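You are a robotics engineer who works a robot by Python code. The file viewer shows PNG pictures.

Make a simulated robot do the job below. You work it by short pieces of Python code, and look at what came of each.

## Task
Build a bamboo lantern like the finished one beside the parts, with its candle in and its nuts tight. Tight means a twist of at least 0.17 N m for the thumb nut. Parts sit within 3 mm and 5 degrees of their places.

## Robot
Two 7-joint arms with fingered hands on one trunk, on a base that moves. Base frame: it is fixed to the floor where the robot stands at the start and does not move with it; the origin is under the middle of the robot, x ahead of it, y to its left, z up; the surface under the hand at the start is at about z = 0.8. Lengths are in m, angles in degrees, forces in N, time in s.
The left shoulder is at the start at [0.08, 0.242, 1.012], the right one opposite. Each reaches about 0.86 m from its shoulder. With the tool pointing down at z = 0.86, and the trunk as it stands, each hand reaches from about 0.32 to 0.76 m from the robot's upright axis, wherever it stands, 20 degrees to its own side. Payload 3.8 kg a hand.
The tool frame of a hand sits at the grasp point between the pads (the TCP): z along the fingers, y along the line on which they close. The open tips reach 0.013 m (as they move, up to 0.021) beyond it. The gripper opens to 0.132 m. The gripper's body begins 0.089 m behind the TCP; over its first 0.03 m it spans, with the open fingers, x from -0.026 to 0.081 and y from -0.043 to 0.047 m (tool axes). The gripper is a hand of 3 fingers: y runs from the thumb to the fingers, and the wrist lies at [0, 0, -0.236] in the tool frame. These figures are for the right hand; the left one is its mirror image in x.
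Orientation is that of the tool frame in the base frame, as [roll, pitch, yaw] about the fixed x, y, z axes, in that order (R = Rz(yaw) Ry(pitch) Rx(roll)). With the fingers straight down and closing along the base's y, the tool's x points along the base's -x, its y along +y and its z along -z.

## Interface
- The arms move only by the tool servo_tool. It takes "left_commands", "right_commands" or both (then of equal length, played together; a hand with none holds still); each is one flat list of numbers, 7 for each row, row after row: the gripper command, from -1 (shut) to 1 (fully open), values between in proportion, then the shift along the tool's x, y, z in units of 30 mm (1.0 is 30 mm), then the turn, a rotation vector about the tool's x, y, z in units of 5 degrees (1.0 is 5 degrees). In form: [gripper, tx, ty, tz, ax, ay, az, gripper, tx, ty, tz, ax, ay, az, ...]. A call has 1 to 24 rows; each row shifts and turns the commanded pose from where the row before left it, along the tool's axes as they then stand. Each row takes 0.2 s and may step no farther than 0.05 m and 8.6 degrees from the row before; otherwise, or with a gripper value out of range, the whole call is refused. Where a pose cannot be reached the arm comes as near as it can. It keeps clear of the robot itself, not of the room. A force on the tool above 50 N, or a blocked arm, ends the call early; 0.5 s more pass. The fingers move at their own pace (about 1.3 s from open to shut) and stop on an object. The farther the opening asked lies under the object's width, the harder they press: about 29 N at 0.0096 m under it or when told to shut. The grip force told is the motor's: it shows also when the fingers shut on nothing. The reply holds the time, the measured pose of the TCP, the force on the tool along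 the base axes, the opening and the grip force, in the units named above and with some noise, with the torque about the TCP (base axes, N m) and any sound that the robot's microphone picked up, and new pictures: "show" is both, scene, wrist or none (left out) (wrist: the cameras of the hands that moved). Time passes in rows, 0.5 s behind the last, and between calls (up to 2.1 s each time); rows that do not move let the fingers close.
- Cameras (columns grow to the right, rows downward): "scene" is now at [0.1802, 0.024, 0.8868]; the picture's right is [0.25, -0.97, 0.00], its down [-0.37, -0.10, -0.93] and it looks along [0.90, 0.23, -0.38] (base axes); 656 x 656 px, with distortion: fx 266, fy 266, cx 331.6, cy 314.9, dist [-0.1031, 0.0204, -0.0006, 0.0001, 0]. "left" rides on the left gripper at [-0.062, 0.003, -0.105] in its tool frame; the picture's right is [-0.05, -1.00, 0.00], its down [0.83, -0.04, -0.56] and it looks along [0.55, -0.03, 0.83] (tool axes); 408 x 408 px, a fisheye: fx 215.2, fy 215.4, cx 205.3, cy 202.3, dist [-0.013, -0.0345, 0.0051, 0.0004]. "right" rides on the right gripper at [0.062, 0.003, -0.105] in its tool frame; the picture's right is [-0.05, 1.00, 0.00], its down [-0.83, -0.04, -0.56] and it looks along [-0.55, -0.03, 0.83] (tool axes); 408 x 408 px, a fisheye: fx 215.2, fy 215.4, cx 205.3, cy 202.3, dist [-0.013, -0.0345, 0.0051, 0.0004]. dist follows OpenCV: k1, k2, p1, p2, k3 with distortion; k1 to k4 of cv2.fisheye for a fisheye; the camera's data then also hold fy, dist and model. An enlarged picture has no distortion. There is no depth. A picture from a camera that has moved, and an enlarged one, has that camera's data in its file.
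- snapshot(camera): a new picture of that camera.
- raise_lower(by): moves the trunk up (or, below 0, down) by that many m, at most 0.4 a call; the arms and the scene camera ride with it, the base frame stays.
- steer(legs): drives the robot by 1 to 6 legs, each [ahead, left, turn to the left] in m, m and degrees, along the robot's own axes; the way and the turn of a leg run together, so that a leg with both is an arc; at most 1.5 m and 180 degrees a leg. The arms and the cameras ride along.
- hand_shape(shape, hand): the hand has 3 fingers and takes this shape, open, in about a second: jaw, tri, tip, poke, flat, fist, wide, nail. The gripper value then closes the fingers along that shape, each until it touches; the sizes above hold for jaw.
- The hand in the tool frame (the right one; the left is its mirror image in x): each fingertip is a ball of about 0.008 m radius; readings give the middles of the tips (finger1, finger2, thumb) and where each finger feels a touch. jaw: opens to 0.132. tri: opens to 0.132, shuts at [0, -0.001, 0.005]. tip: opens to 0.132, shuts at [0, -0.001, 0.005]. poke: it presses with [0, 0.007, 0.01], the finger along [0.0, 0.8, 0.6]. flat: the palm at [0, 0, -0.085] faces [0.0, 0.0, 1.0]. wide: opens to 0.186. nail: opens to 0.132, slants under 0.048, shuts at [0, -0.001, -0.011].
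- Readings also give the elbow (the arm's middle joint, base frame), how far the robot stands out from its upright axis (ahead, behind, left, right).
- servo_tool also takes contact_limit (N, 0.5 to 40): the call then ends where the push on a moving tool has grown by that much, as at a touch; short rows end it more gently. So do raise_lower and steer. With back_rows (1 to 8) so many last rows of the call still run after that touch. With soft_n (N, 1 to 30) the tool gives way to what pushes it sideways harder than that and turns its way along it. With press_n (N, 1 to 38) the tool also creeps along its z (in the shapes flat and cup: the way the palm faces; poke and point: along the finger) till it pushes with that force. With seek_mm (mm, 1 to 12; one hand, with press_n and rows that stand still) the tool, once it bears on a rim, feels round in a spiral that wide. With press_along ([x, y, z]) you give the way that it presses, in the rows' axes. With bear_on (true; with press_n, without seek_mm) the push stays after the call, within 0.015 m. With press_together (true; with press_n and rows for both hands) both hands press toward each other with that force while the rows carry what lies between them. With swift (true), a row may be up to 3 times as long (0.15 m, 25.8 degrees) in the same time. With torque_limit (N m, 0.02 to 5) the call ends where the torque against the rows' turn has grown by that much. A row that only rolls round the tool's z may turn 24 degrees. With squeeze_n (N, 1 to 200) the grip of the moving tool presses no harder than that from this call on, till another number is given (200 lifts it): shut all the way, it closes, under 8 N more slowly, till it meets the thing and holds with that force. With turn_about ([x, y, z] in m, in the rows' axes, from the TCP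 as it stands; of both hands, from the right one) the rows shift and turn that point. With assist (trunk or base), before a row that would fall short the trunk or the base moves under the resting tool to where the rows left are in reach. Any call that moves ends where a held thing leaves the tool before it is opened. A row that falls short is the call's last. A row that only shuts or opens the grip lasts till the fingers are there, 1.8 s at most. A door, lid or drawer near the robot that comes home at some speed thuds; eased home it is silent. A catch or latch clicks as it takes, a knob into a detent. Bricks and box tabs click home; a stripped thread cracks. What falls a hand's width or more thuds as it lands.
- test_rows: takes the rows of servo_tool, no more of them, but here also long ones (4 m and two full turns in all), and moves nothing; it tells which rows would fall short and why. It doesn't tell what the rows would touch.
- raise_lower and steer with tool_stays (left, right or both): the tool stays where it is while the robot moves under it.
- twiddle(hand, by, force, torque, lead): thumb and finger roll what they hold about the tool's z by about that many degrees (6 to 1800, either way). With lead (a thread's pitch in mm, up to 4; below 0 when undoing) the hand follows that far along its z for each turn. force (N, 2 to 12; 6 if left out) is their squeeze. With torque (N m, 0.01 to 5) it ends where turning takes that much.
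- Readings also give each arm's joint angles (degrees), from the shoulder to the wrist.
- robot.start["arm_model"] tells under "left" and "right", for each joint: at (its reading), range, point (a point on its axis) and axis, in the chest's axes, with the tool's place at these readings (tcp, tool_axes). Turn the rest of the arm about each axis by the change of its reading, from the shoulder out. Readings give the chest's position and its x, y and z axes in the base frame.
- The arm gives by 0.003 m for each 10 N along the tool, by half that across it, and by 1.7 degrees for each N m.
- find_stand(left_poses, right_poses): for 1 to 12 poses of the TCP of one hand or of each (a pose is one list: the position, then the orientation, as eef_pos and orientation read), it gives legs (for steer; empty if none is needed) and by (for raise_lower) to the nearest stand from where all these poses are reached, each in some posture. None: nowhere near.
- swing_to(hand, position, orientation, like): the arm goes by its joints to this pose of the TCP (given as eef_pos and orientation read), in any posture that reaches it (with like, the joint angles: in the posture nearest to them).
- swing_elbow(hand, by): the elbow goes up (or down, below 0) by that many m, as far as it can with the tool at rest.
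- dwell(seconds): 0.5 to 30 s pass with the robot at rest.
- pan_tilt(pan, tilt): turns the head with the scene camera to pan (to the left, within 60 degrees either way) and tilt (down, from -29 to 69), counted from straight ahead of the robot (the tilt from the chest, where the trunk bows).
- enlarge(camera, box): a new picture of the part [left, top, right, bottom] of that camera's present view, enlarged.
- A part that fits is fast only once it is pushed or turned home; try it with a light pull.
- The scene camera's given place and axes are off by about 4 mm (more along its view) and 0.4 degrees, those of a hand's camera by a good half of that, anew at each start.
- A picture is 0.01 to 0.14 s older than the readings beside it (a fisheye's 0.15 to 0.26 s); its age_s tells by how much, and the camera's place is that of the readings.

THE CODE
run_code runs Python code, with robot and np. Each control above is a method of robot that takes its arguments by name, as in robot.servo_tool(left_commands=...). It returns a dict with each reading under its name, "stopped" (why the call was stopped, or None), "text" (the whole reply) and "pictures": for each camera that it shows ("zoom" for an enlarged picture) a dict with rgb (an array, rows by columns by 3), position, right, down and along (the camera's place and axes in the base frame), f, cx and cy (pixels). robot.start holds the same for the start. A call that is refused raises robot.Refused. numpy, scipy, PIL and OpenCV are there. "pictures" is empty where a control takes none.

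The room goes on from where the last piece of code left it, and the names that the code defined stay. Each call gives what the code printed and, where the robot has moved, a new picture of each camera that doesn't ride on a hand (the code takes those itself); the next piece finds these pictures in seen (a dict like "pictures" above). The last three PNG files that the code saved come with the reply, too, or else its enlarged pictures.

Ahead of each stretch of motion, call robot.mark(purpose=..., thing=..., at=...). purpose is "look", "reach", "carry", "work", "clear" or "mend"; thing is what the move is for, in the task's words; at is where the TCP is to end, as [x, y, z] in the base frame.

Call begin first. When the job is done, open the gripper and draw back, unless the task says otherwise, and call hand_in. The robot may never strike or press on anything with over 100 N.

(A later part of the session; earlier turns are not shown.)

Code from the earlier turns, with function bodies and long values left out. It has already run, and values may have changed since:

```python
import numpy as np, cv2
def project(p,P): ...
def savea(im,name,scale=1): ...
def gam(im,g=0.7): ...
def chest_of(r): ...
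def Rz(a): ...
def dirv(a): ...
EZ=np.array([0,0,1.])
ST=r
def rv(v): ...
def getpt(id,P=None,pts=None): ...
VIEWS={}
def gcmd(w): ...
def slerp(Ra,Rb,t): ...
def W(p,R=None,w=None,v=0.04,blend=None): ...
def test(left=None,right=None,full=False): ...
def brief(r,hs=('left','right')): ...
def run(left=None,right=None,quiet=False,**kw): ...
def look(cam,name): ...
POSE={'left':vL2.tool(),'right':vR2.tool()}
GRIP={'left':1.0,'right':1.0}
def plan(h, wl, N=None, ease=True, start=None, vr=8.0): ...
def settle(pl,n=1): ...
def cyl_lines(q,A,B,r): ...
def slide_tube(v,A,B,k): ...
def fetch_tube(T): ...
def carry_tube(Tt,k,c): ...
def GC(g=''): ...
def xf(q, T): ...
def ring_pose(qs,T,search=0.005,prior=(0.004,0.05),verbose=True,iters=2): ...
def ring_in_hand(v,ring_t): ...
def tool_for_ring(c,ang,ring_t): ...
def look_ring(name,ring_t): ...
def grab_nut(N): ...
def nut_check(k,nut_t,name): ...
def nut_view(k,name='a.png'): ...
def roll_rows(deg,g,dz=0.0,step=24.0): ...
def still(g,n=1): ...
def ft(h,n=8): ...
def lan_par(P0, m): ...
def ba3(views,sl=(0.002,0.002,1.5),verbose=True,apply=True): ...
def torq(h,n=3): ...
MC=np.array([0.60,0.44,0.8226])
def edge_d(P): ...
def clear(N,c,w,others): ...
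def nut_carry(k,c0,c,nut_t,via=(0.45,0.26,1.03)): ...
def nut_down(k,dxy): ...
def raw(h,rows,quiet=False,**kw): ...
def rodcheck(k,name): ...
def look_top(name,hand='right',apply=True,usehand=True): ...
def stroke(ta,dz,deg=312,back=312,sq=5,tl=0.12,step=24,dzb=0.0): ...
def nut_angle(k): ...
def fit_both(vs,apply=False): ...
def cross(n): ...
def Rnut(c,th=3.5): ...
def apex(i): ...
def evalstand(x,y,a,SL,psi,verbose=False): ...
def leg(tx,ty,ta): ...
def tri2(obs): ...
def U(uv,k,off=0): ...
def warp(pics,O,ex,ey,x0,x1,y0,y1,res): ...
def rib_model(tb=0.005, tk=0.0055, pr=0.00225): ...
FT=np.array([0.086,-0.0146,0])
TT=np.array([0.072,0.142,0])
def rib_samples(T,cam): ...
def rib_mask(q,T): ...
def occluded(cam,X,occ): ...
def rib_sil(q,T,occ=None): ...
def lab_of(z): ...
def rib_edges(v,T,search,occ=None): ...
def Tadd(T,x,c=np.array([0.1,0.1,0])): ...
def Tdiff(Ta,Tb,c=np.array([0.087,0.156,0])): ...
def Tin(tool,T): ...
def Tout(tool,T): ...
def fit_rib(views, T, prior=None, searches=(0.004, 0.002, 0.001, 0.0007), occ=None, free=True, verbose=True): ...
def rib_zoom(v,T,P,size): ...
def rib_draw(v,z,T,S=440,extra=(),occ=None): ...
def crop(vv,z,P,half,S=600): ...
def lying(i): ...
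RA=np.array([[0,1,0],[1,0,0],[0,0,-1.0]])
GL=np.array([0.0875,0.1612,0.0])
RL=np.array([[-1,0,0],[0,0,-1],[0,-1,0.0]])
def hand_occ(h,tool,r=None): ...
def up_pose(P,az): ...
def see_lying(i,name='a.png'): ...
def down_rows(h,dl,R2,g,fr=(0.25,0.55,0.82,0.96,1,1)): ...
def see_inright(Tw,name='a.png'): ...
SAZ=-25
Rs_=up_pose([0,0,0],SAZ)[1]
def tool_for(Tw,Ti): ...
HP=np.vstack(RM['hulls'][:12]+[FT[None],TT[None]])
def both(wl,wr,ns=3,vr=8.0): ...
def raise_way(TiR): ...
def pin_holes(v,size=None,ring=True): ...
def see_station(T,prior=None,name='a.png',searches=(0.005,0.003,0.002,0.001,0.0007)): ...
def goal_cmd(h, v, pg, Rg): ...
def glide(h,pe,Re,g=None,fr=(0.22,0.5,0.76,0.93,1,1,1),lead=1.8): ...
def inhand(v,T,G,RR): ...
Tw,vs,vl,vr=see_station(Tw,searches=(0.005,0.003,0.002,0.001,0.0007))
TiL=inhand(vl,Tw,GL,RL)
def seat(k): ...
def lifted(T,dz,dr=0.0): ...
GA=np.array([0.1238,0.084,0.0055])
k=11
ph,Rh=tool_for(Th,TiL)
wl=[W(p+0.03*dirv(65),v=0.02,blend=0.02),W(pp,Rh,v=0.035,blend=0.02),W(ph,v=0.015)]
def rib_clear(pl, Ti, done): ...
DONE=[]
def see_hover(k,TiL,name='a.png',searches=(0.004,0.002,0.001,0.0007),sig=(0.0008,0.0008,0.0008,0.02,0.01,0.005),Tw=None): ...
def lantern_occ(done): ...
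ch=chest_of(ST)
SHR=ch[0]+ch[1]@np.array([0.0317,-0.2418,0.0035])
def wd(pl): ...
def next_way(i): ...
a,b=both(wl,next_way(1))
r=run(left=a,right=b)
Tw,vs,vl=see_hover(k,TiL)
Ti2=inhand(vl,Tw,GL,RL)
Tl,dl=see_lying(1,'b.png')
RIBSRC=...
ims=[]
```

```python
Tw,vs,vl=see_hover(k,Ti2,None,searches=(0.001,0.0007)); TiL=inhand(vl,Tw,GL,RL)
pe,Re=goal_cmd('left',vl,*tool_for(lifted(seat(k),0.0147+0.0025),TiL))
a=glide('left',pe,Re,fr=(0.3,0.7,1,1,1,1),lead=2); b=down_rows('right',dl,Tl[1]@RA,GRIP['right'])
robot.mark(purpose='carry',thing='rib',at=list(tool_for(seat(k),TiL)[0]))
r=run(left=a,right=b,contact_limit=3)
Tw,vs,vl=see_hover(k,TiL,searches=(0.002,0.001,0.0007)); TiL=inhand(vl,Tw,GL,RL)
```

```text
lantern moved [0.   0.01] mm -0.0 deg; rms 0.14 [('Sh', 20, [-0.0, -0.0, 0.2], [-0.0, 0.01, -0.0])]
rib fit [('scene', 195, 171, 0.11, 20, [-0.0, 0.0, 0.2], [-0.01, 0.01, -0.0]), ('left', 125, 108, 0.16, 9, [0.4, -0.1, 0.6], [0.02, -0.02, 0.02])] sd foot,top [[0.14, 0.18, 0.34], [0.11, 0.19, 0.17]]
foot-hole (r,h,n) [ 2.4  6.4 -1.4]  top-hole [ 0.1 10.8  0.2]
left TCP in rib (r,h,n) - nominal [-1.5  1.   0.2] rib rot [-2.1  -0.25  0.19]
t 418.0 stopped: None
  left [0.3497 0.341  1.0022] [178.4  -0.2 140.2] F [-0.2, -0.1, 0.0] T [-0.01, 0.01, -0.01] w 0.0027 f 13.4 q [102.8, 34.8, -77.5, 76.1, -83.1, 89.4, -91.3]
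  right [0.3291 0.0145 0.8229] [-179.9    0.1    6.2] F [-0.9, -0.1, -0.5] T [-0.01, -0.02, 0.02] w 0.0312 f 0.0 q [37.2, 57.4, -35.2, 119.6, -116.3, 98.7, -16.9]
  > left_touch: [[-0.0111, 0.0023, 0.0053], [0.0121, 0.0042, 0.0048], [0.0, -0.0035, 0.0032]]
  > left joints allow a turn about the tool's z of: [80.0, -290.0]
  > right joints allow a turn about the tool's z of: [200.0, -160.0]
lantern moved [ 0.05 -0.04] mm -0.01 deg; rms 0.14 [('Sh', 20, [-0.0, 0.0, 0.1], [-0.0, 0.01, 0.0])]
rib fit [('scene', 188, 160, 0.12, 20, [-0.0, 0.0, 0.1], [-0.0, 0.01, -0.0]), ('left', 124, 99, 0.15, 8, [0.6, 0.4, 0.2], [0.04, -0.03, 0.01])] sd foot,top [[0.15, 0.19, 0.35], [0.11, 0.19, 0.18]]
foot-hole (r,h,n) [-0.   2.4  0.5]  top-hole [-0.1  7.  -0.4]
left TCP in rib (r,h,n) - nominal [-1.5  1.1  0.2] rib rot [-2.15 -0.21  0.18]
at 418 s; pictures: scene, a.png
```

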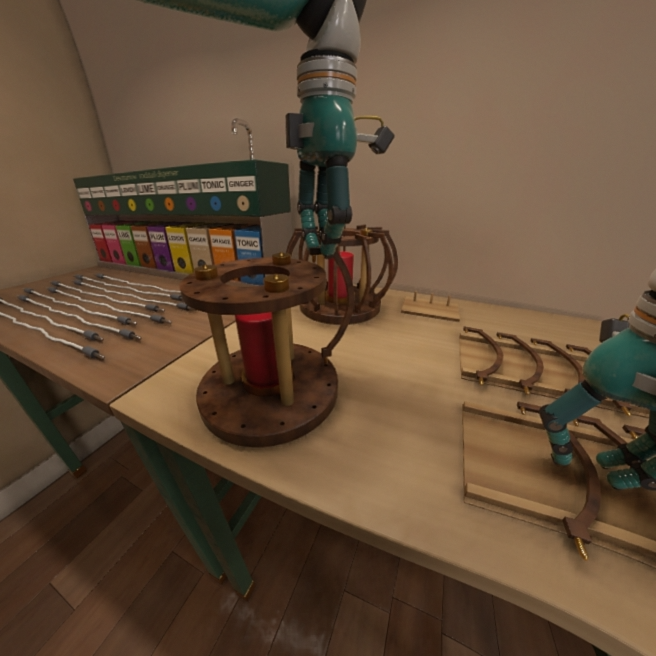

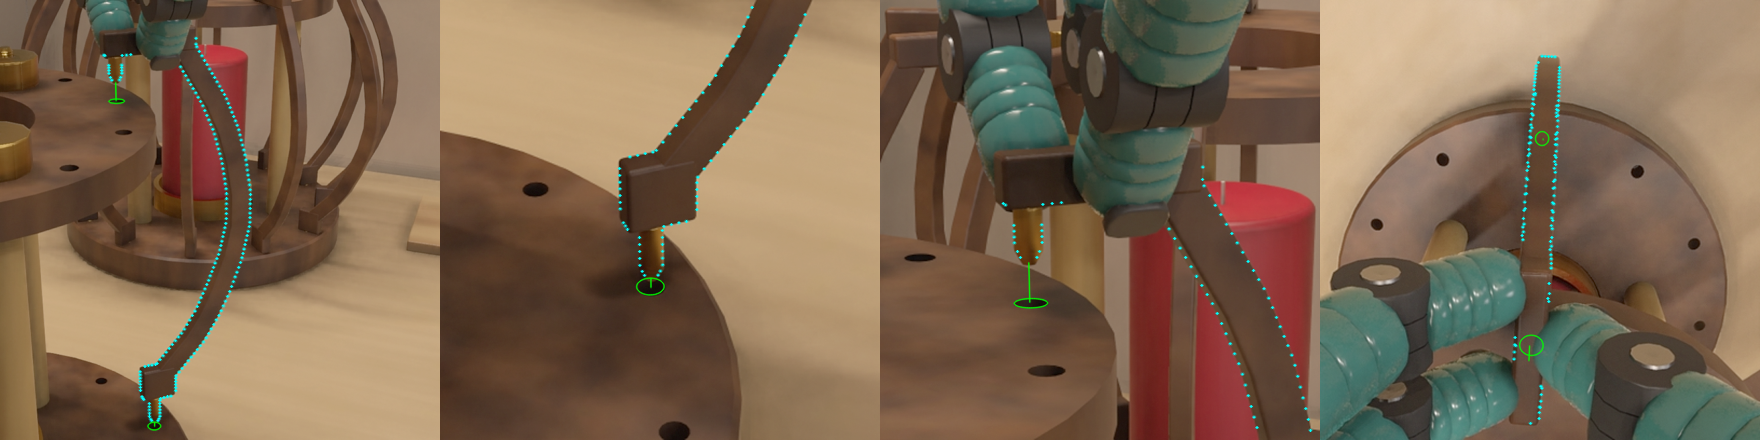

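```python
def insert_rows(k,Tw,depth):
    S=seat(k); f=Tw[0]+Tw[1]@FT-getpt(('B',k)); t=Tw[0]+Tw[1]@TT-getpt(('G',k,'1')); p,R=POSE['left']; g=GRIP['left']
    lat=-(0.5*f+0.5*t)*[1,1,0]; D=f[2]+depth; n=int(np.ceil(D/0.003))
    return [(p+lat*min(1,(i+1)/1.0)-D*(i+1)/n*EZ,R,g) for i in range(n)]
robot.mark(purpose='work',thing='rib',at=list(tool_for(seat(k),TiL)[0]))
a=insert_rows(k,Tw,0.0125)
r=run(left=settle(a,2),contact_limit=4); print(r['left_fingertips'])
Tw,vs,vl=see_hover(k,TiL,searches=(0.002,0.001,0.0007)); Ti2=inhand(vl,Tw,GL,RL)
```

```text
t 419.6 stopped: None
  left [0.3498 0.3411 0.9875] [178.4  -0.2 140.2] F [0.5, 0.9, 13.4] T [0.12, -0.02, 0.01] w 0.002 f 13.8 q [101.5, 34.5, -78.1, 76.4, -84.1, 88.1, -91.1]
  > left_mean force: [0.12, 0.03, 0.81]
  > right_mean force: [-0.01, 0.01, -0.27]
  > left joints allow a turn about the tool's z of: [80.0, -290.0]
[[-0.0127, 0.0068, 0.005], [0.0115, 0.0053, 0.0041], [-0.0001, -0.0058, 0.0016]]
lantern moved [-0.08  0.05] mm -0.07 deg; rms 0.16 [('Sh', 18, [0.0, -0.0, 0.0], [0.0, -0.0, -0.0])]
rib fit [('scene', 164, 144, 0.11, 18, [0.0, -0.0, 0.0], [0.0, -0.0, 0.0]), ('left', 173, 128, 0.11, 9, [0.5, 0.4, -0.1], [-0.01, 0.02, -0.06])] sd foot,top [[0.16, 0.16, 0.11], [0.16, 0.15, 0.23]]
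foot-hole (r,h,n) [ -0.3 -12.8  -0.5]  top-hole [-0.1 -8.1 -1. ]
left TCP in rib (r,h,n) - nominal [-1.4  1.8  0.7] rib rot [-2.22  2.34  0.1 ]
at 420 s; pictures: scene, a.png
```

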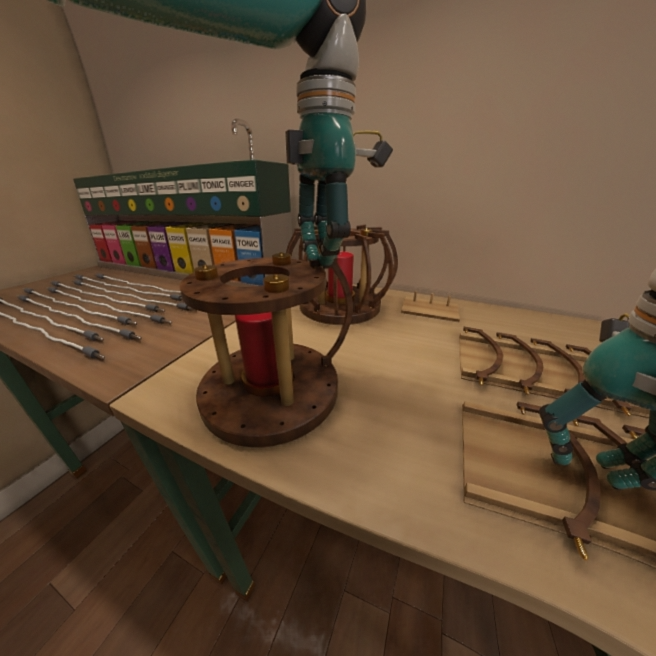

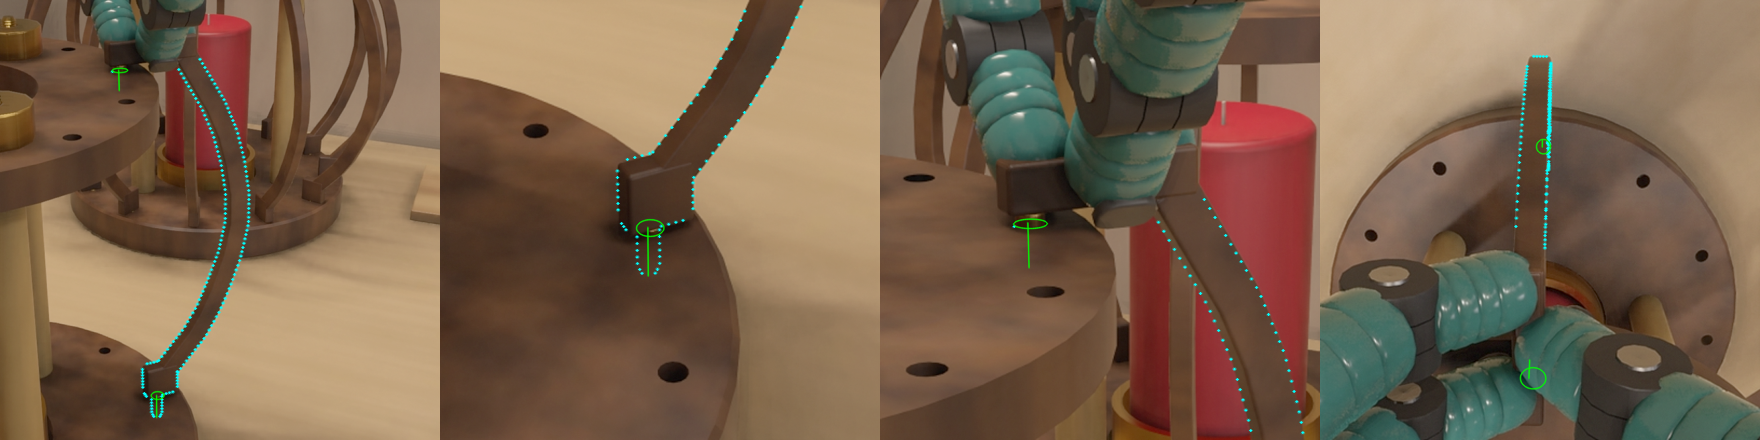

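```python
g=gcmd(0.014); p,R=POSE['left']
r=run(left=[(p+0.0005*EZ,R,g),(p+0.001*EZ,R,g),(p+0.007*EZ,R,g),(p+0.013*EZ,R,g),(p+0.015*EZ,R,g)]); print(r['left_fingertips'],[l for l in r['text'].split('\n') if 'sound' in l or 'hear' in l or 'micro' in l])
def see_seated(k,name='a.png',dz=0.001):
    vs=look('scene','Sh'); vl=look('left','Lh'); pin_holes(vs); ba3([vs],sl=(0.003,0.003,1.5)); pin_holes(vl,80); S=seat(k); T=lifted(S,dz)
    zs=[rib_zoom(vs,T,P,s) for P,s in (((0.115,0.08,0),130),((0.088,0.005,0),45),((0.085,0.153,0),50))]
    zl=[rib_zoom(vl,T,P,s) for P,s in (((0.10,0.14,0),130),)]
    occ=np.vstack([hand_occ('left',vl.tool()),lantern_occ([j for j in DONE if j!=k])])
    T=fit_rib([vs,vl],T,prior=(None,T,[0.0006,0.004,0.0006,0.005,0.03,0.005]),occ=occ,searches=(0.003,0.0015,0.001,0.0007))
    d=Tdiff(S,T); print('off seat (r,h,n) mm',(d[:3]*1000).round(1),'deg',np.degrees(d[3:]).round(1))
    if name: savea(np.hstack([rib_draw(vv,z,T,440,occ=occ) for vv,Z in ((vs,zs),(vl,zl)) for z in Z]),name,1)
    return T,vs,vl
Tw,vs,vl=see_seated(k)
```

```text
t 421.5 stopped: None
  left [0.3496 0.3411 1.0024] [178.4  -0.3 140.2] F [-0.2, 0.3, -0.9] T [-0.02, -0.01, -0.01] w 0.0142 f 0.0 q [102.8, 34.9, -77.4, 76.3, -83.2, 89.5, -91.3]
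  > left joints allow a turn about the tool's z of: [80.0, -290.0]
[[-0.0114, 0.0154, 0.0051], [0.0118, 0.0151, 0.0044], [-0.0007, -0.0169, 0.0041]] []
lantern moved [0.01 0.12] mm -0.15 deg; rms 0.20 [('Sh', 18, [-0.0, -0.0, 0.1], [-0.01, -0.0, 0.0])]
rib fit [('scene', 184, 86, 0.34, 18, [-0.1, -0.0, 0.1], [-0.01, -0.01, -0.01]), ('left', 94, 41, 0.39, 9, [1.2, -0.3, -0.0], [-0.0, -0.06, 0.02])] sd foot,top [[0.29, 0.12, 0.33], [0.15, 0.12, 0.16]]
off seat (r,h,n) mm [-1.   0.7 -0.7] deg [-0.5 -0.9 -0.8]
at 422 s; pictures: scene, a.png
```

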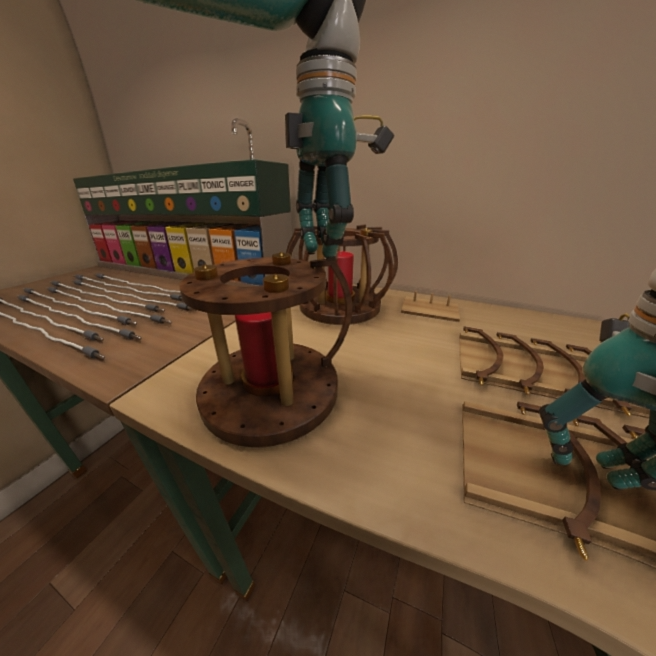

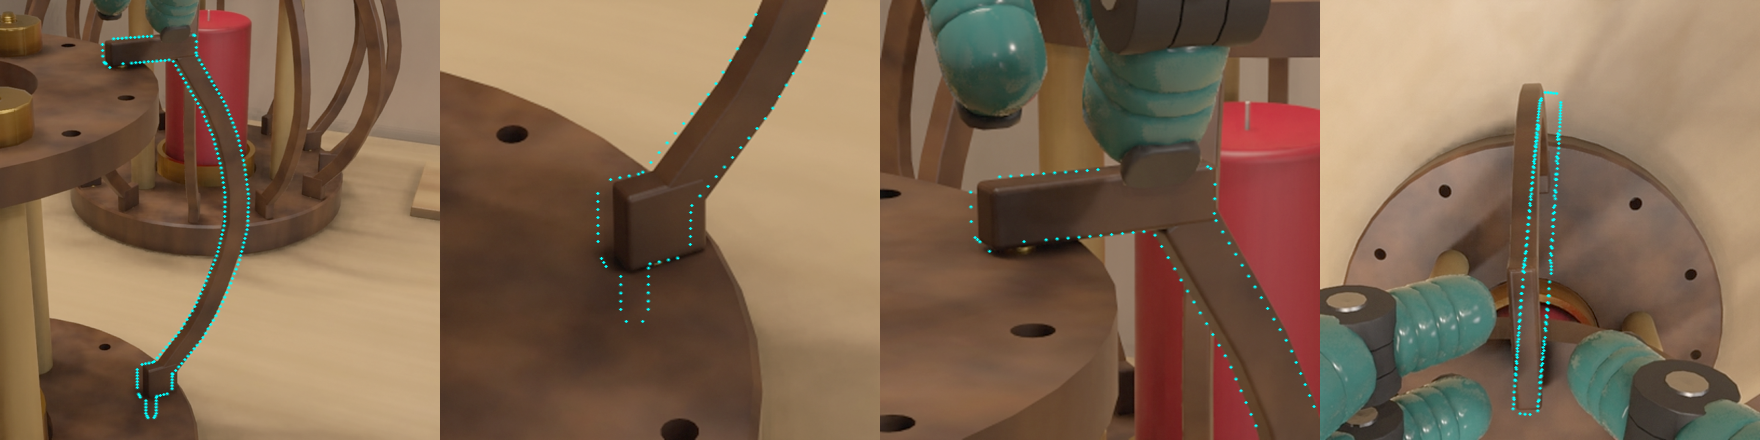

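```python
def swung(S,deg,dz=0.0):
    a=np.array([0.072-0.0861,0.152,0]); a/=np.linalg.norm(a); T=Tadd(S,np.r_[0,0,0,a*np.radians(deg)],c=np.array([0.0861,0,0])); return lifted(T,dz)
def fit_score(views,T,occ):
    s=0
    for v_ in views:
        E=rib_edges(v_,T,0.0008,occ)
        if E:
            p,R=v_.pose(v_.d); S=np.array([e[0] for e in E]); m=np.array([e[1] for e in E]); w=np.array([e[2] for e in E]); e=np.sum(((T[0]+S@T[1].T-p)@R)*m,1); s+=np.sum(w*np.exp(-0.5*(e/0.0005)**2))
    return s
def see_seated(k,name='a.png',dzs=(0,0.0015,0.003),again=False):
    if again: vs,vl=VIEWS['Sh'],VIEWS['Lh']; zs=[z for z in vs.zs if z.get('rib')]; zl=[z for z in vl.zs if z.get('rib')]; S=seat(k); vl.d=np.zeros(6); ba3([vl],sl=(1e-6,1e-6,1e-4),apply=False,verbose=False)
    else:
        vs=look('scene','Sh'); vl=look('left','Lh'); pin_holes(vs); ba3([vs],sl=(0.003,0.003,1.5)); pin_holes(vl,80); S=seat(k); ba3([vl],sl=(1e-6,1e-6,1e-4),apply=False,verbose=False)
        zs=[rib_zoom(vs,S,P,s) for P,s in (((0.115,0.08,0),130),((0.088,0.005,0),45),((0.085,0.153,0),50))]
        zl=[rib_zoom(vl,S,P,s) for P,s in (((0.10,0.14,0),130),)]
    occ=np.vstack([hand_occ('left',vl.tool()),lantern_occ([j for j in DONE if j!=k])])
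    c=[(fit_score([vl],swung(S,a,0.001),occ),a) for a in np.arange(-12,12.1,1.5)]; a=max(c)[1]
    c=[(fit_score([vs,vl],swung(S,a,dz),occ),dz) for dz in dzs]; T=swung(S,a,max(c)[1])
    T=fit_rib([vs,vl],T,prior=(None,T,[0.0006,0.003,0.001,0.006,0.05,0.005]),occ=occ,searches=(0.0015,0.001,0.0007))
    d=Tdiff(S,T,np.array([0.072,0.152,0])); df=Tdiff(S,T,np.array([0.0861,0,0])); print('off seat: top pin (r,h,n)',(d[:3]*1000).round(1),'foot',(df[:3]*1000).round(1),'deg',np.degrees(d[3:]).round(1))
    if name: savea(np.hstack([rib_draw(vv,z,T,440,occ=occ) for vv,Z in ((vs,zs),(vl,zl)) for z in Z]),name,1)
    return T,vs,vl
Tw,vs,vl=see_seated(k,again=True)
z1=vs.zoom(seat(k)[0]+seat(k)[1]@np.array([0.088,0.003,0]),30); z2=vs.zoom(getpt(('G',k,'1')),30); z3=vs.zoom(MC+[-0.07,-0.045,0.152],30); z4=vs.zoom(MC+[-0.075,-0.045,0.003],30)
savea(np.hstack([cv2.resize(gam(z['rgb']),(440,440),interpolation=cv2.INTER_AREA) for z in (z1,z2,z3,z4)]),'b.png',1)
```

```text
rib fit [('scene', 197, 162, 0.11, 18, [0.0, -0.0, 0.0], [-0.0, -0.01, 0.0]), ('left', 180, 138, 0.17, 9, [1.2, -0.3, -0.1], [-0.01, -0.05, 0.01])] sd foot,top [[0.16, 0.12, 0.13], [0.13, 0.11, 0.14]]
off seat: top pin (r,h,n) [ 0.1  0.4 -0.3] foot [ 0.   0.4 -0.4] deg [-0.5  5.8 -0. ]
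at 422 s; pictures: a.png, b.png
```

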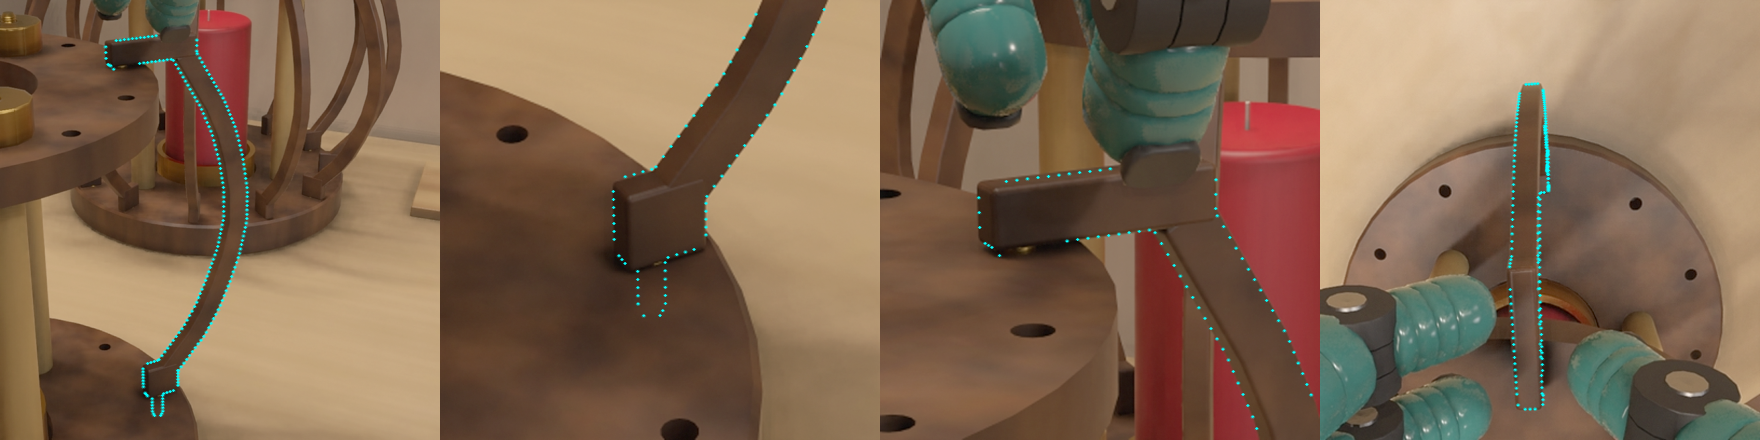

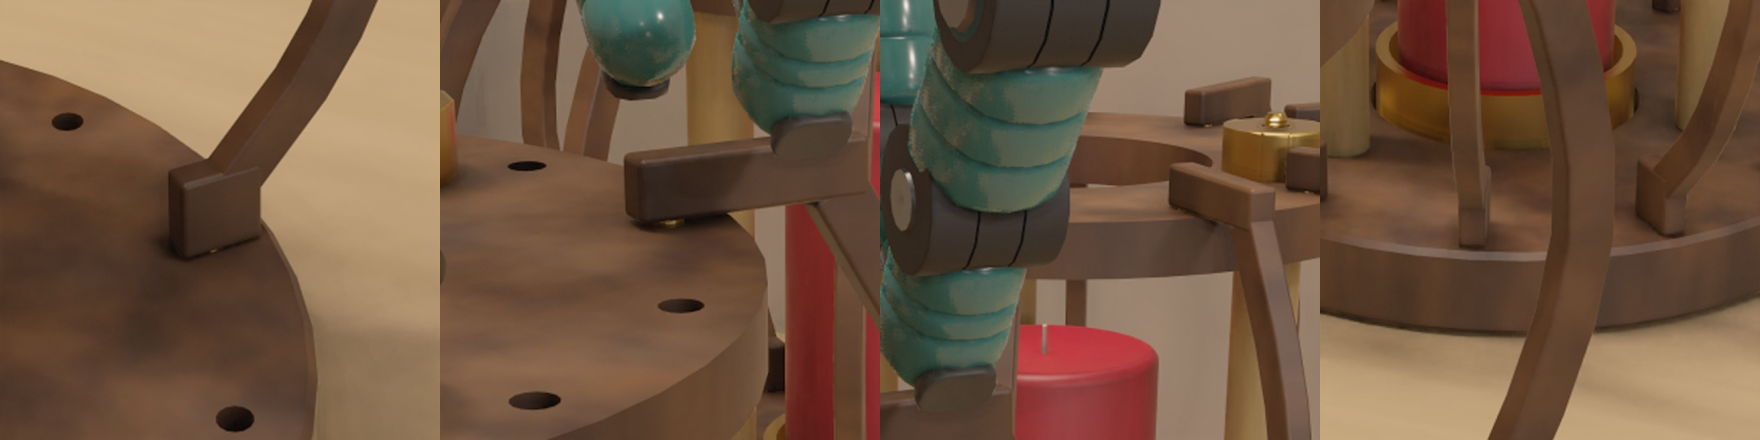

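```python
S=seat(k); pt,Rt=vl.tool(); tip=np.array(ST['left_fingertips'][1]); p,R=POSE['left']; g=GRIP['left']
def tcp_for_tip(S,P,tip,pt,Rt): return POSE['left'][0]+(S[0]+S[1]@np.array(P)-(pt+Rt@tip))
w1=tcp_for_tip(S,(0.097,0.171,-0.016),tip,pt,Rt); w2=tcp_for_tip(S,(0.097,0.1575,-0.0158),tip,pt,Rt); w3=tcp_for_tip(S,(0.097,0.1575,-0.0116),tip,pt,Rt)
robot.mark(purpose='mend',thing='rib',at=list(w3))
a=plan('left',[W(w1,v=0.012,blend=0.008),W(w2,v=0.008)])+[(w2+(w3-w2)*f,R,g) for f in (0.3,0.6,0.85,1,1,1)]
r=run(left=a,contact_limit=3)
Tw,vs,vl=see_seated(k); pt,Rt=vl.tool(); print('tip in seat frame',(seat(k)[1].T@(pt+Rt@tip-seat(k)[0])).round(4))
```

```text
t 424.5 stopped: None
  left [0.364  0.324  0.9855] [178.4  -0.3 140.2] F [-0.3, -0.3, 0.1] T [0.02, -0.04, 0.01] w 0.0142 f 0.1 q [102.3, 30.4, -78.1, 71.5, -84.3, 88.3, -91.8]
  > left_mean force: [-0.19, -0.17, 0.17]
  > right_mean force: [-0.05, 0.02, 0.31]
  > left joints allow a turn about the tool's z of: [80.0, -290.0]
lantern moved [0.02 0.01] mm 0.0 deg; rms 0.19 [('Sh', 18, [-0.0, -0.0, -0.0], [-0.0, -0.01, 0.0])]
rib fit [('scene', 206, 180, 0.1, 18, [-0.0, 0.0, -0.0], [-0.0, -0.01, -0.0]), ('left', 169, 123, 0.16, 8, [0.5, -0.2, -0.8], [0.03, -0.05, -0.0])] sd foot,top [[0.15, 0.1, 0.13], [0.13, 0.1, 0.14]]
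off seat: top pin (r,h,n) [0.2 0.7 0.5] foot [-0.4  0.7  0.1] deg [-0.2  3.4 -0.2]
tip in seat frame [ 0.096   0.1588 -0.012 ]
at 425 s; pictures: scene, a.png
```

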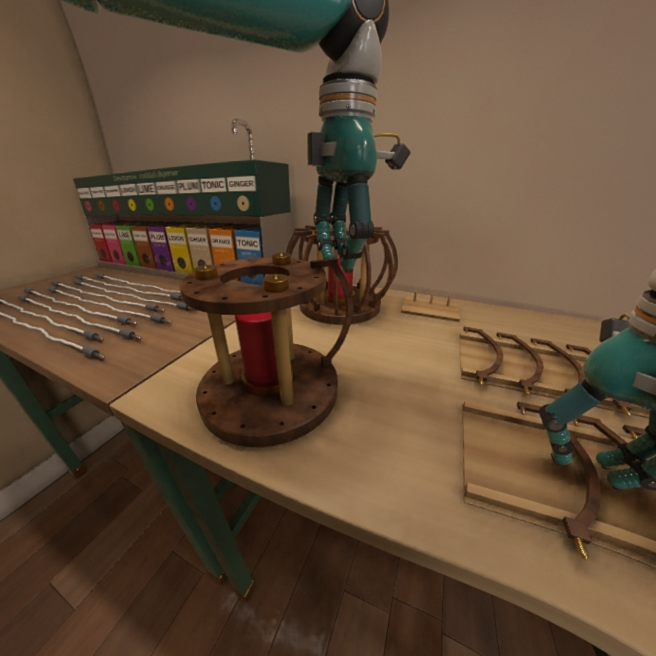

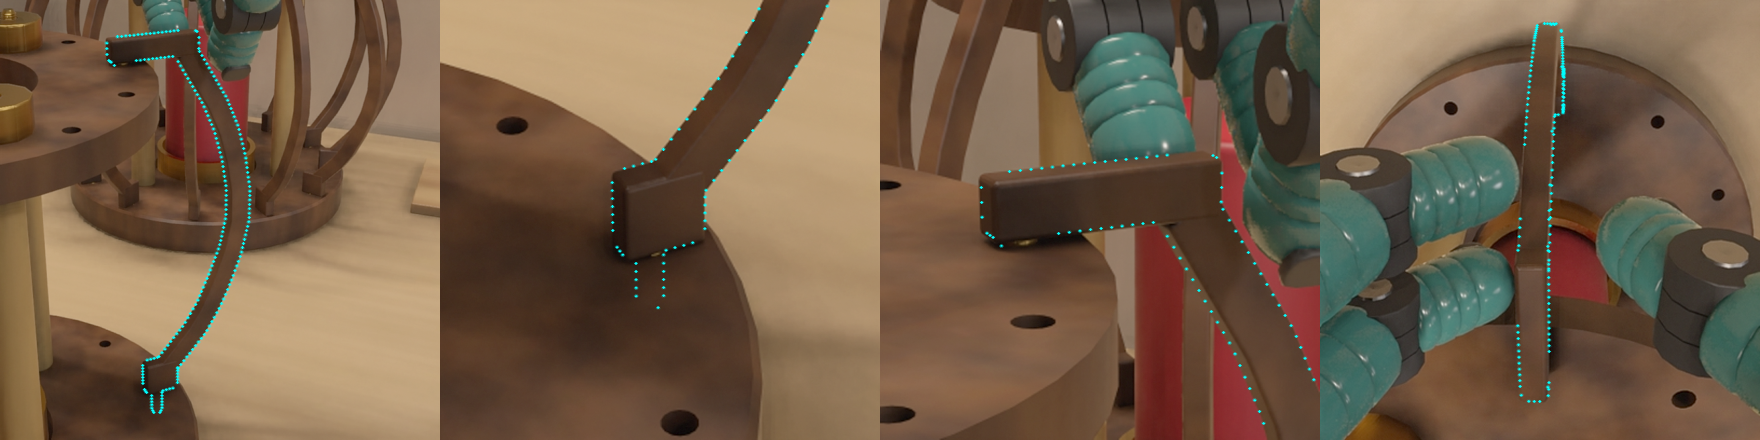

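```python
p,R=POSE['left']; n_=seat(k)[1][:,2]
a=[(p+n_*d+z*EZ,R,g) for d,z in ((0.0007,0),(0.0014,0),(0.0014,0),(0.0014,0),(-0.001,0),(-0.003,0.003),(-0.003,0.012),(-0.003,0.02),(-0.003,0.022),(-0.003,0.022))]
r=run(left=a,contact_limit=3)
Tw,vs,vl=see_seated(k)
```

```text
t 427.1 stopped: None
  left [0.3663 0.3263 1.0074] [178.4  -0.3 140.2] F [-0.1, -0.3, -0.4] T [0.02, 0.04, 0.01] w 0.0141 f 0.0 q [104.1, 30.5, -77.2, 70.0, -83.1, 90.3, -92.9]
  > left joints allow a turn about the tool's z of: [80.0, -270.0]
lantern moved [0.02 0.02] mm -0.0 deg; rms 0.19 [('Sh', 18, [-0.0, -0.0, 0.1], [-0.01, -0.01, -0.0])]
rib fit [('scene', 203, 165, 0.12, 18, [-0.1, 0.0, 0.1], [-0.01, -0.01, -0.01]), ('left', 263, 151, 0.26, 7, [0.3, 0.1, -0.4], [-0.01, -0.03, 0.01])] sd foot,top [[0.16, 0.1, 0.17], [0.13, 0.1, 0.14]]
off seat: top pin (r,h,n) [0.4 0.9 0.7] foot [-0.6  0.8  0.6] deg [-0.1  1.7 -0.4]
at 427 s; pictures: scene, a.png
```

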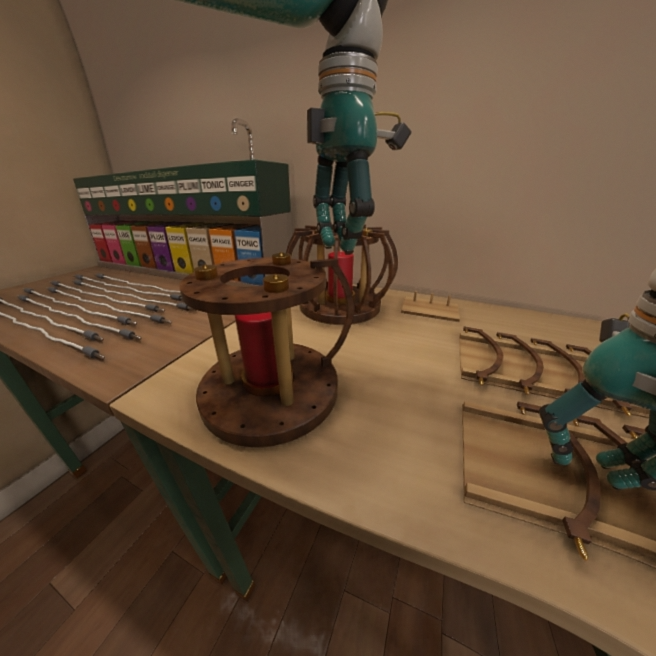

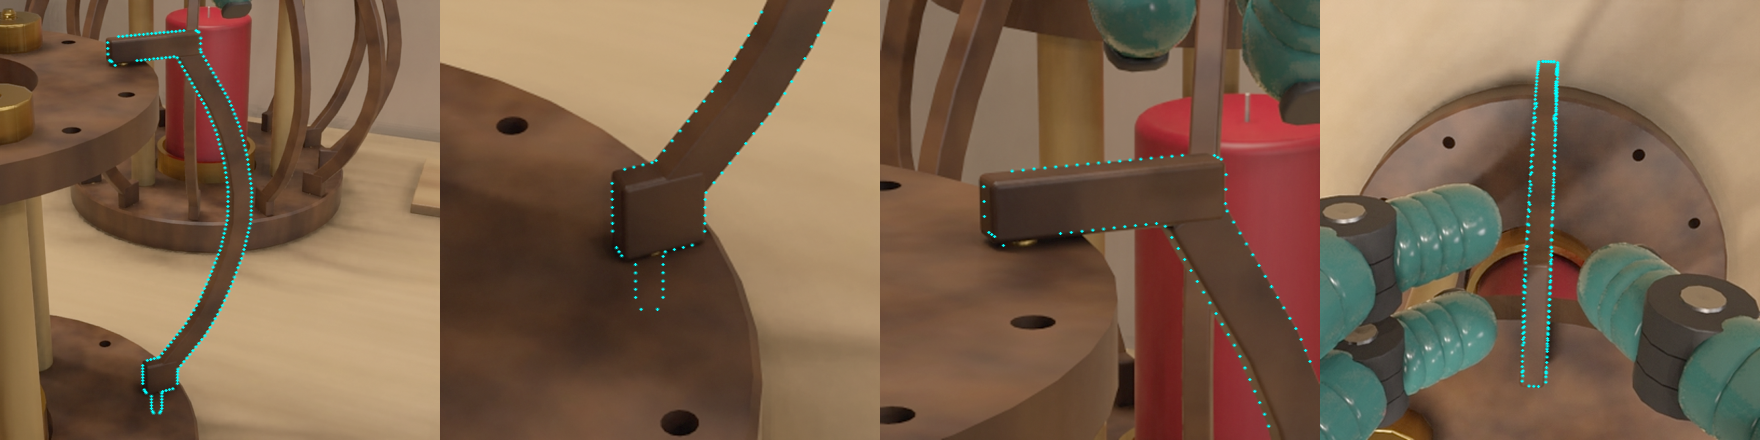

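```python
DONE=[11]
vs=VIEWS['Sh']
za=vs.zoom(MC+0.08*dirv(291)+0.154*EZ,24); zb=vs.zoom(getpt(('G',11,'1'))+0.008*dirv(320)+0.002*EZ,40); zc=vs.zoom(MC+0.088*dirv(275)+0.004*EZ,30); zd=vs.zoom(getpt(('B',11))+0.004*EZ,30)
savea(np.hstack([cv2.resize(gam(z['rgb']),(460,460),interpolation=cv2.INTER_AREA) for z in (za,zb,zc,zd)]),'b.png',1)
```

```text
at 427 s; pictures: b.png
```

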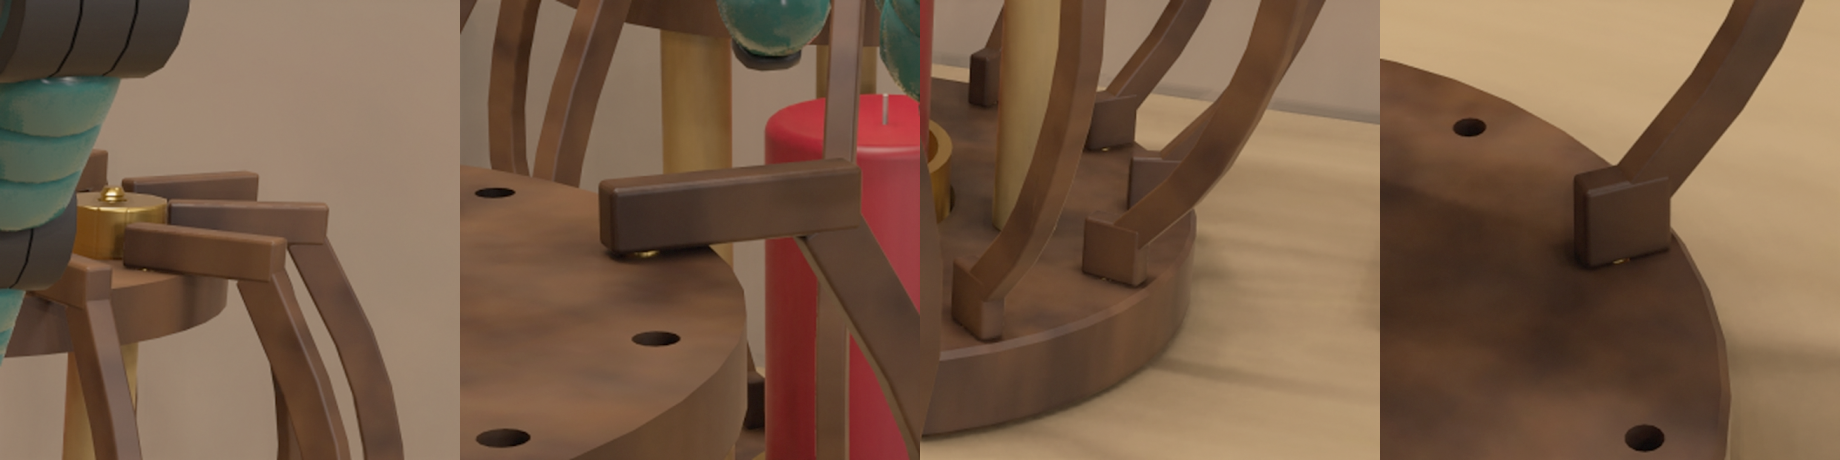

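```python
S=seat(k); pt,Rt=vl.tool(); th=np.array(ST['left_fingertips'][2]); p,R=POSE['left']
w1=tcp_for_tip(S,(0.078,0.1745,-0.0006),th,pt,Rt); w2=tcp_for_tip(S,(0.078,0.166,-0.0006),th,pt,Rt)
robot.mark(purpose='work',thing='rib',at=list(w2))
a=plan('left',[W(w1,v=0.015)])+[(w1+(w2-w1)*f,R,g) for f in (0.25,0.5,0.65,0.8,0.9,1)]
r=run(left=settle(a,2),contact_limit=6); print(r['text'][-420:])
Tw,vs,vl=see_seated(k); pt,Rt=vl.tool(); print('thumb in seat frame',(seat(k)[1].T@(pt+Rt@th-seat(k)[0])).round(4))
```

```text
t 430.4 stopped: stopped in row 11 (left hand): the force on the tool changed by as much as was asked; the commanded pose now lies on the row's line, as far along as the tool got
  left [0.3539 0.3585 0.9989] [178.4  -0.3 140.1] F [0.7, -0.2, 0.5] T [-0.02, 0.03, -0.01] w 0.0141 f 0.0 q [101.9, 35.8, -77.2, 74.6, -83.7, 89.5, -94.0]
  > left_touch: [-, -, [-0.0004, -0.0178, 0.0151]]
  > left joints allow a turn about the tool's z of: [70.0, -270.0]
  > stopped in row 11 (left hand): the force on the tool changed by as much as was asked; the commanded pose now lies on the row's line, as far along as the tool got
-0.474, 0.008]
robot x, y, heading: [-0.1114, 0.0989, 24.2]
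stands out: [0.588, 0.28, 0.354, 0.561]
chest position: [-0.1196, 0.0953, 1.1781]
chest axes: [[0.9007, 0.4038, -0.1605], [-0.4091, 0.9125, 0.0], [0.1464, 0.0657, 0.987]]
head pan, tilt: [3.9, 25.9]
stopped in row 11 (left hand): the force on the tool changed by as much as was asked; the commanded pose now lies on the row's line, as far along as the tool got
lantern moved [-0.1  -0.03] mm 0.0 deg; rms 0.18 [('Sh', 18, [0.0, 0.0, 0.0], [-0.0, -0.01, -0.0])]
rib fit [('scene', 195, 166, 0.11, 18, [0.1, 0.0, -0.0], [-0.0, -0.01, 0.01]), ('left', 154, 105, 0.14, 9, [-0.1, -0.0, -0.2], [-0.01, 0.01, -0.01])] sd foot,top [[0.15, 0.11, 0.12], [0.13, 0.11, 0.18]]
off seat: top pin (r,h,n) [0.3 0.5 0. ] foot [-0.3  0.5 -0.4] deg [ 0.1  1.  -0.2]
thumb in seat frame [0.0786 0.1711 0.0003]
at 430 s; pictures: scene, a.png
```

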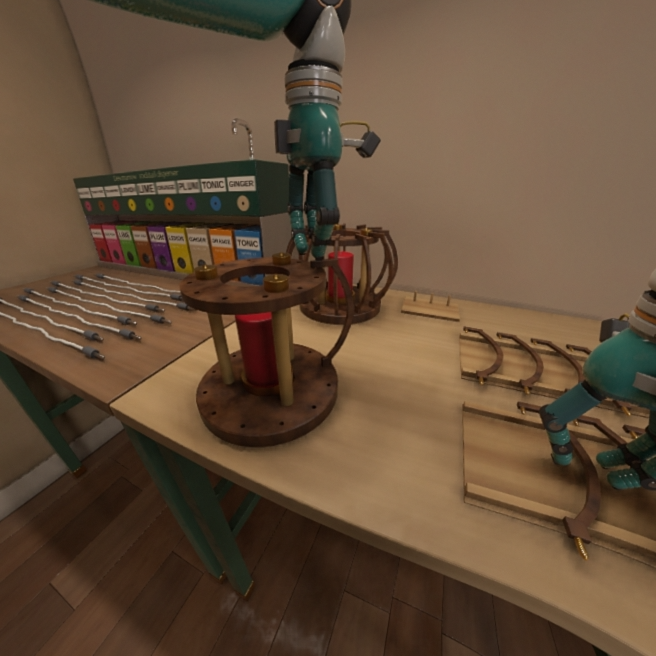

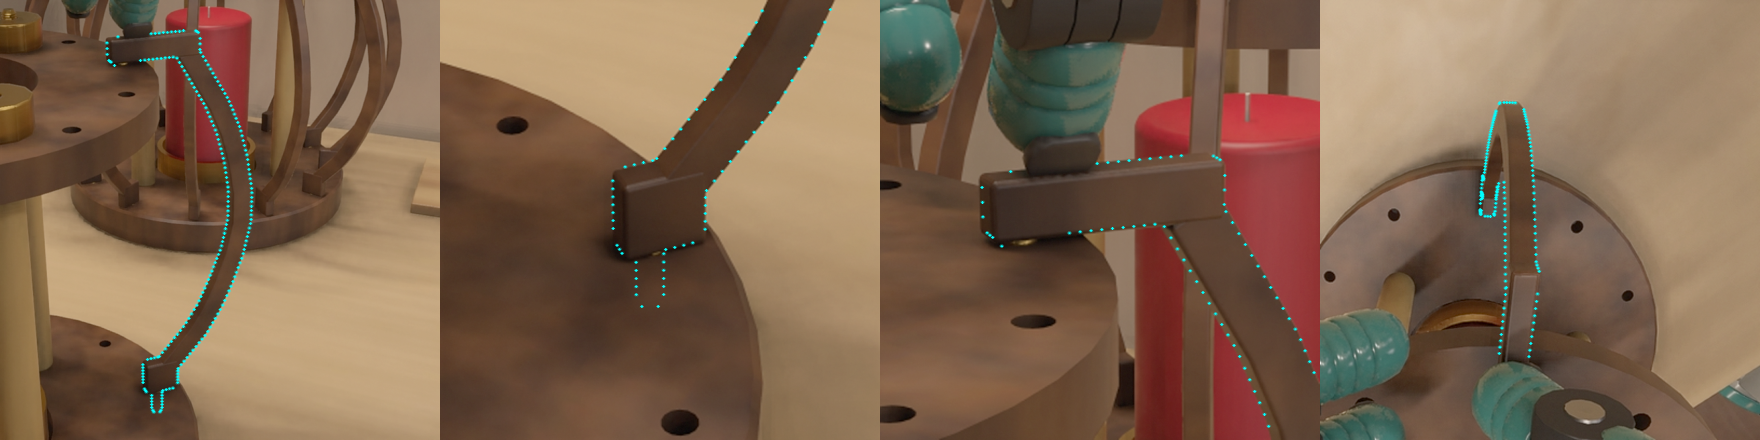

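```python
_seat0=seat
def seat(k): return lifted(_seat0(k),0.0005)
GL=np.array([0.088,0.1612,0.0]); SL=np.array([0.335,0.19,1.04]); TS=(SL-Rs_@GL,Rs_)
TiRn=(-(RA.T@(GA+[-0.0004,-0.0004,-0.0012])),RA.T@rv(np.radians([0,2.5,0.6])))
def raise_way(TiR):
    p,R=POSE['right']; pe,Re=tool_for(TS,TiR); p1=p+0.022*EZ; p2=p+0.065*EZ+0.1*(pe-p)*[1,1,0]
    for off in np.arange(0,0.12,0.01):
        wl_=[W(p1,v=0.012,blend=0.012),W(p2,slerp(R,Re,0.12),v=0.035,blend=0.03),W((p2+pe)/2+[off,0,0.012],slerp(R,Re,0.55),blend=0.07),W(pe,Re)]
        if wd(plan('right',wl_)).min()>0.285: break
    return wl_
def back_way(vias=()):
    p,R=POSE['left']; Re=Rs_@RL; y0=LYAW; pe=SL+0.03*EZ; p1=np.array([p[0],p[1],max(p[2]+0.012,1.02)]); p2=p1+0.2*(pe-p1)*[1,1,0]+[0,0,0.035]
    Rt=Rz(-y0)@R
    wl_=[W(p1,v=0.015,blend=0.012)]; n=max(1,int(abs(SAZ-y0)/60)+1)
    for i in range(n+1):
        f=i/n; q=p2+(pe-p2)*f; u=0.12+0.88*f
        wl_.append(W(q,Rz(y0+(SAZ-y0)*u)@slerp(Rt,Rz(-SAZ)@Re,u),w=0.028 if i>0 or n==1 else None,blend=0.05 if i<n else None))
    wl_[-1]['w']=0.028
    return wl_
def fitq(T,views,occ=None): return [round(fit_score([v_],T,occ)) for v_ in views]
def stepA():
    global Tw,vs,vl,vr,TiL
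    if ST['right_finger_force']<5 or ST['right_gripper_width']<0.002: print('right does not hold'); return False
    a,b=both(back_way(),raise_way(TiRn),ns=4)
    zz=[(Tout((p,R),TiRn)[0]+HP@Tout((p,R),TiRn)[1].T)[:,2].min() for p,R,g in b]
    if min(zz[3:])<0.835 or not test(left=a,right=b): print('path',np.round(zz,3)); return False
    robot.mark(purpose='carry',thing='rib',at=list(tool_for(TS,TiRn)[0]))
    r=run(left=a,right=b,quiet=True)
    if r['stopped'] or r['right_finger_force']<5: brief(r); return False
    print('q',r['right_joint angles'],r['left_joint angles'])
    Tw,vs,vl,vr=see_station(Tout(POSE['right'],TiRn),searches=(0.006,0.004,0.003,0.002,0.001,0.0007)); inhand(vr,Tw,GA,RA); return True
def stepA2():
    global Tw,vs,vl,vr,TiL
    pe,Re=goal_cmd('left',vl,Tw[0]+Tw[1]@GL,Tw[1]@RL); robot.mark(purpose='reach',thing='rib',at=list(pe))
    r=run(left=glide('left',pe,Re,fr=(0.25,0.55,0.8,0.94,0.985,1,1,1)),contact_limit=3,quiet=True)
    if r['stopped']: brief(r); return False
    Tw,vs,vl,vr=see_station(Tw,name=None,searches=(0.003,0.002,0.001,0.0007)); TiL=inhand(vl,Tw,GL,RL); e=TiL[1].T@(-TiL[0])-GL
    if abs(e[0])>0.0016 or abs(e[1])>0.0016 or abs(e[2])>0.003:
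        pe,Re=goal_cmd('left',vl,Tw[0]+Tw[1]@(GL+0.25*e),Tw[1]@RL); r=run(left=glide('left',pe,Re,fr=(0.7,1)),quiet=True); print('corrected')
    r=raw('left',still(-1.0,3),squeeze_n=12,quiet=True)
    t=r.get('left_touch'); print('left',r['left_gripper_width'],r['left_finger_force'],t,r['left_ft_force'],r['right_ft_force'])
    if not t or any(x is None for x in t) or r['left_finger_force']<6: see_station(Tw); return False
    robot.mark(purpose='clear',thing='rib',at=list(POSE['right'][0]))
    r=raw('right',still(gcmd(0.030),2),quiet=True)
    Tw,vs,vl,vr=see_station(Tw,searches=(0.005,0.003,0.002,0.001,0.0007)); TiL=inhand(vl,Tw,GL,RL); print(r['left_fingertips'],r['left_finger_force']); return True
LYAW=-40
robot.mark(purpose='reach',thing='rib',at=list(POSE['right'][0]))
r=raw('right',still(-1.0,3),squeeze_n=12)
print(stepA())
```

```text
t 432.4 stopped: None
  right [0.3284 0.015  0.8229] [-179.8    0.1    6.1] F [-0.3, -0.9, -0.3] T [0.03, -0.04, 0.02] w 0.0056 f 11.9 q [37.2, 57.4, -35.2, 119.6, -116.3, 98.7, -16.9]
  > left_mean force: [-0.12, 0.31, 1.18]
  > left_touch: [-, -, [0.0002, -0.0178, 0.0146]]
  > right_mean force: [-0.1, 0.0, -0.16]
  > right_touch: [[0.0109, 0.0025, 0.0051], [-0.0098, 0.0051, 0.0047], [0.0015, -0.0047, 0.0041]]
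  > right joints allow a turn about the tool's z of: [200.0, -160.0]
rows 21 | every row is in reach
q [7.3, 44.5, -22.2, 124.5, -158.0, 9.5, -71.7] [113.4, 19.7, -73.7, 70.6, -76.7, 94.1, -63.7]
rib fit [('scene', 203, 199, 0.16, 16, [-0.1, 0.0, -0.0], [-0.0, -0.01, -0.01]), ('left', 178, 166, 0.07, 6, [-0.0, 0.0, 0.8], [0.05, -0.03, 0.03]), ('right', 262, 179, 0.14, 3, [0.3, 1.2, 1.0], [-0.02, -0.04, -0.02])] sd foot,top [[0.18, 0.12, 0.13], [0.2, 0.12, 0.14]]
right TCP in rib (r,h,n) - nominal [-0.6 -1.7  0.2] rib rot [-0.78  3.58  3.28]
True
at 437 s; pictures: scene, a.png
```

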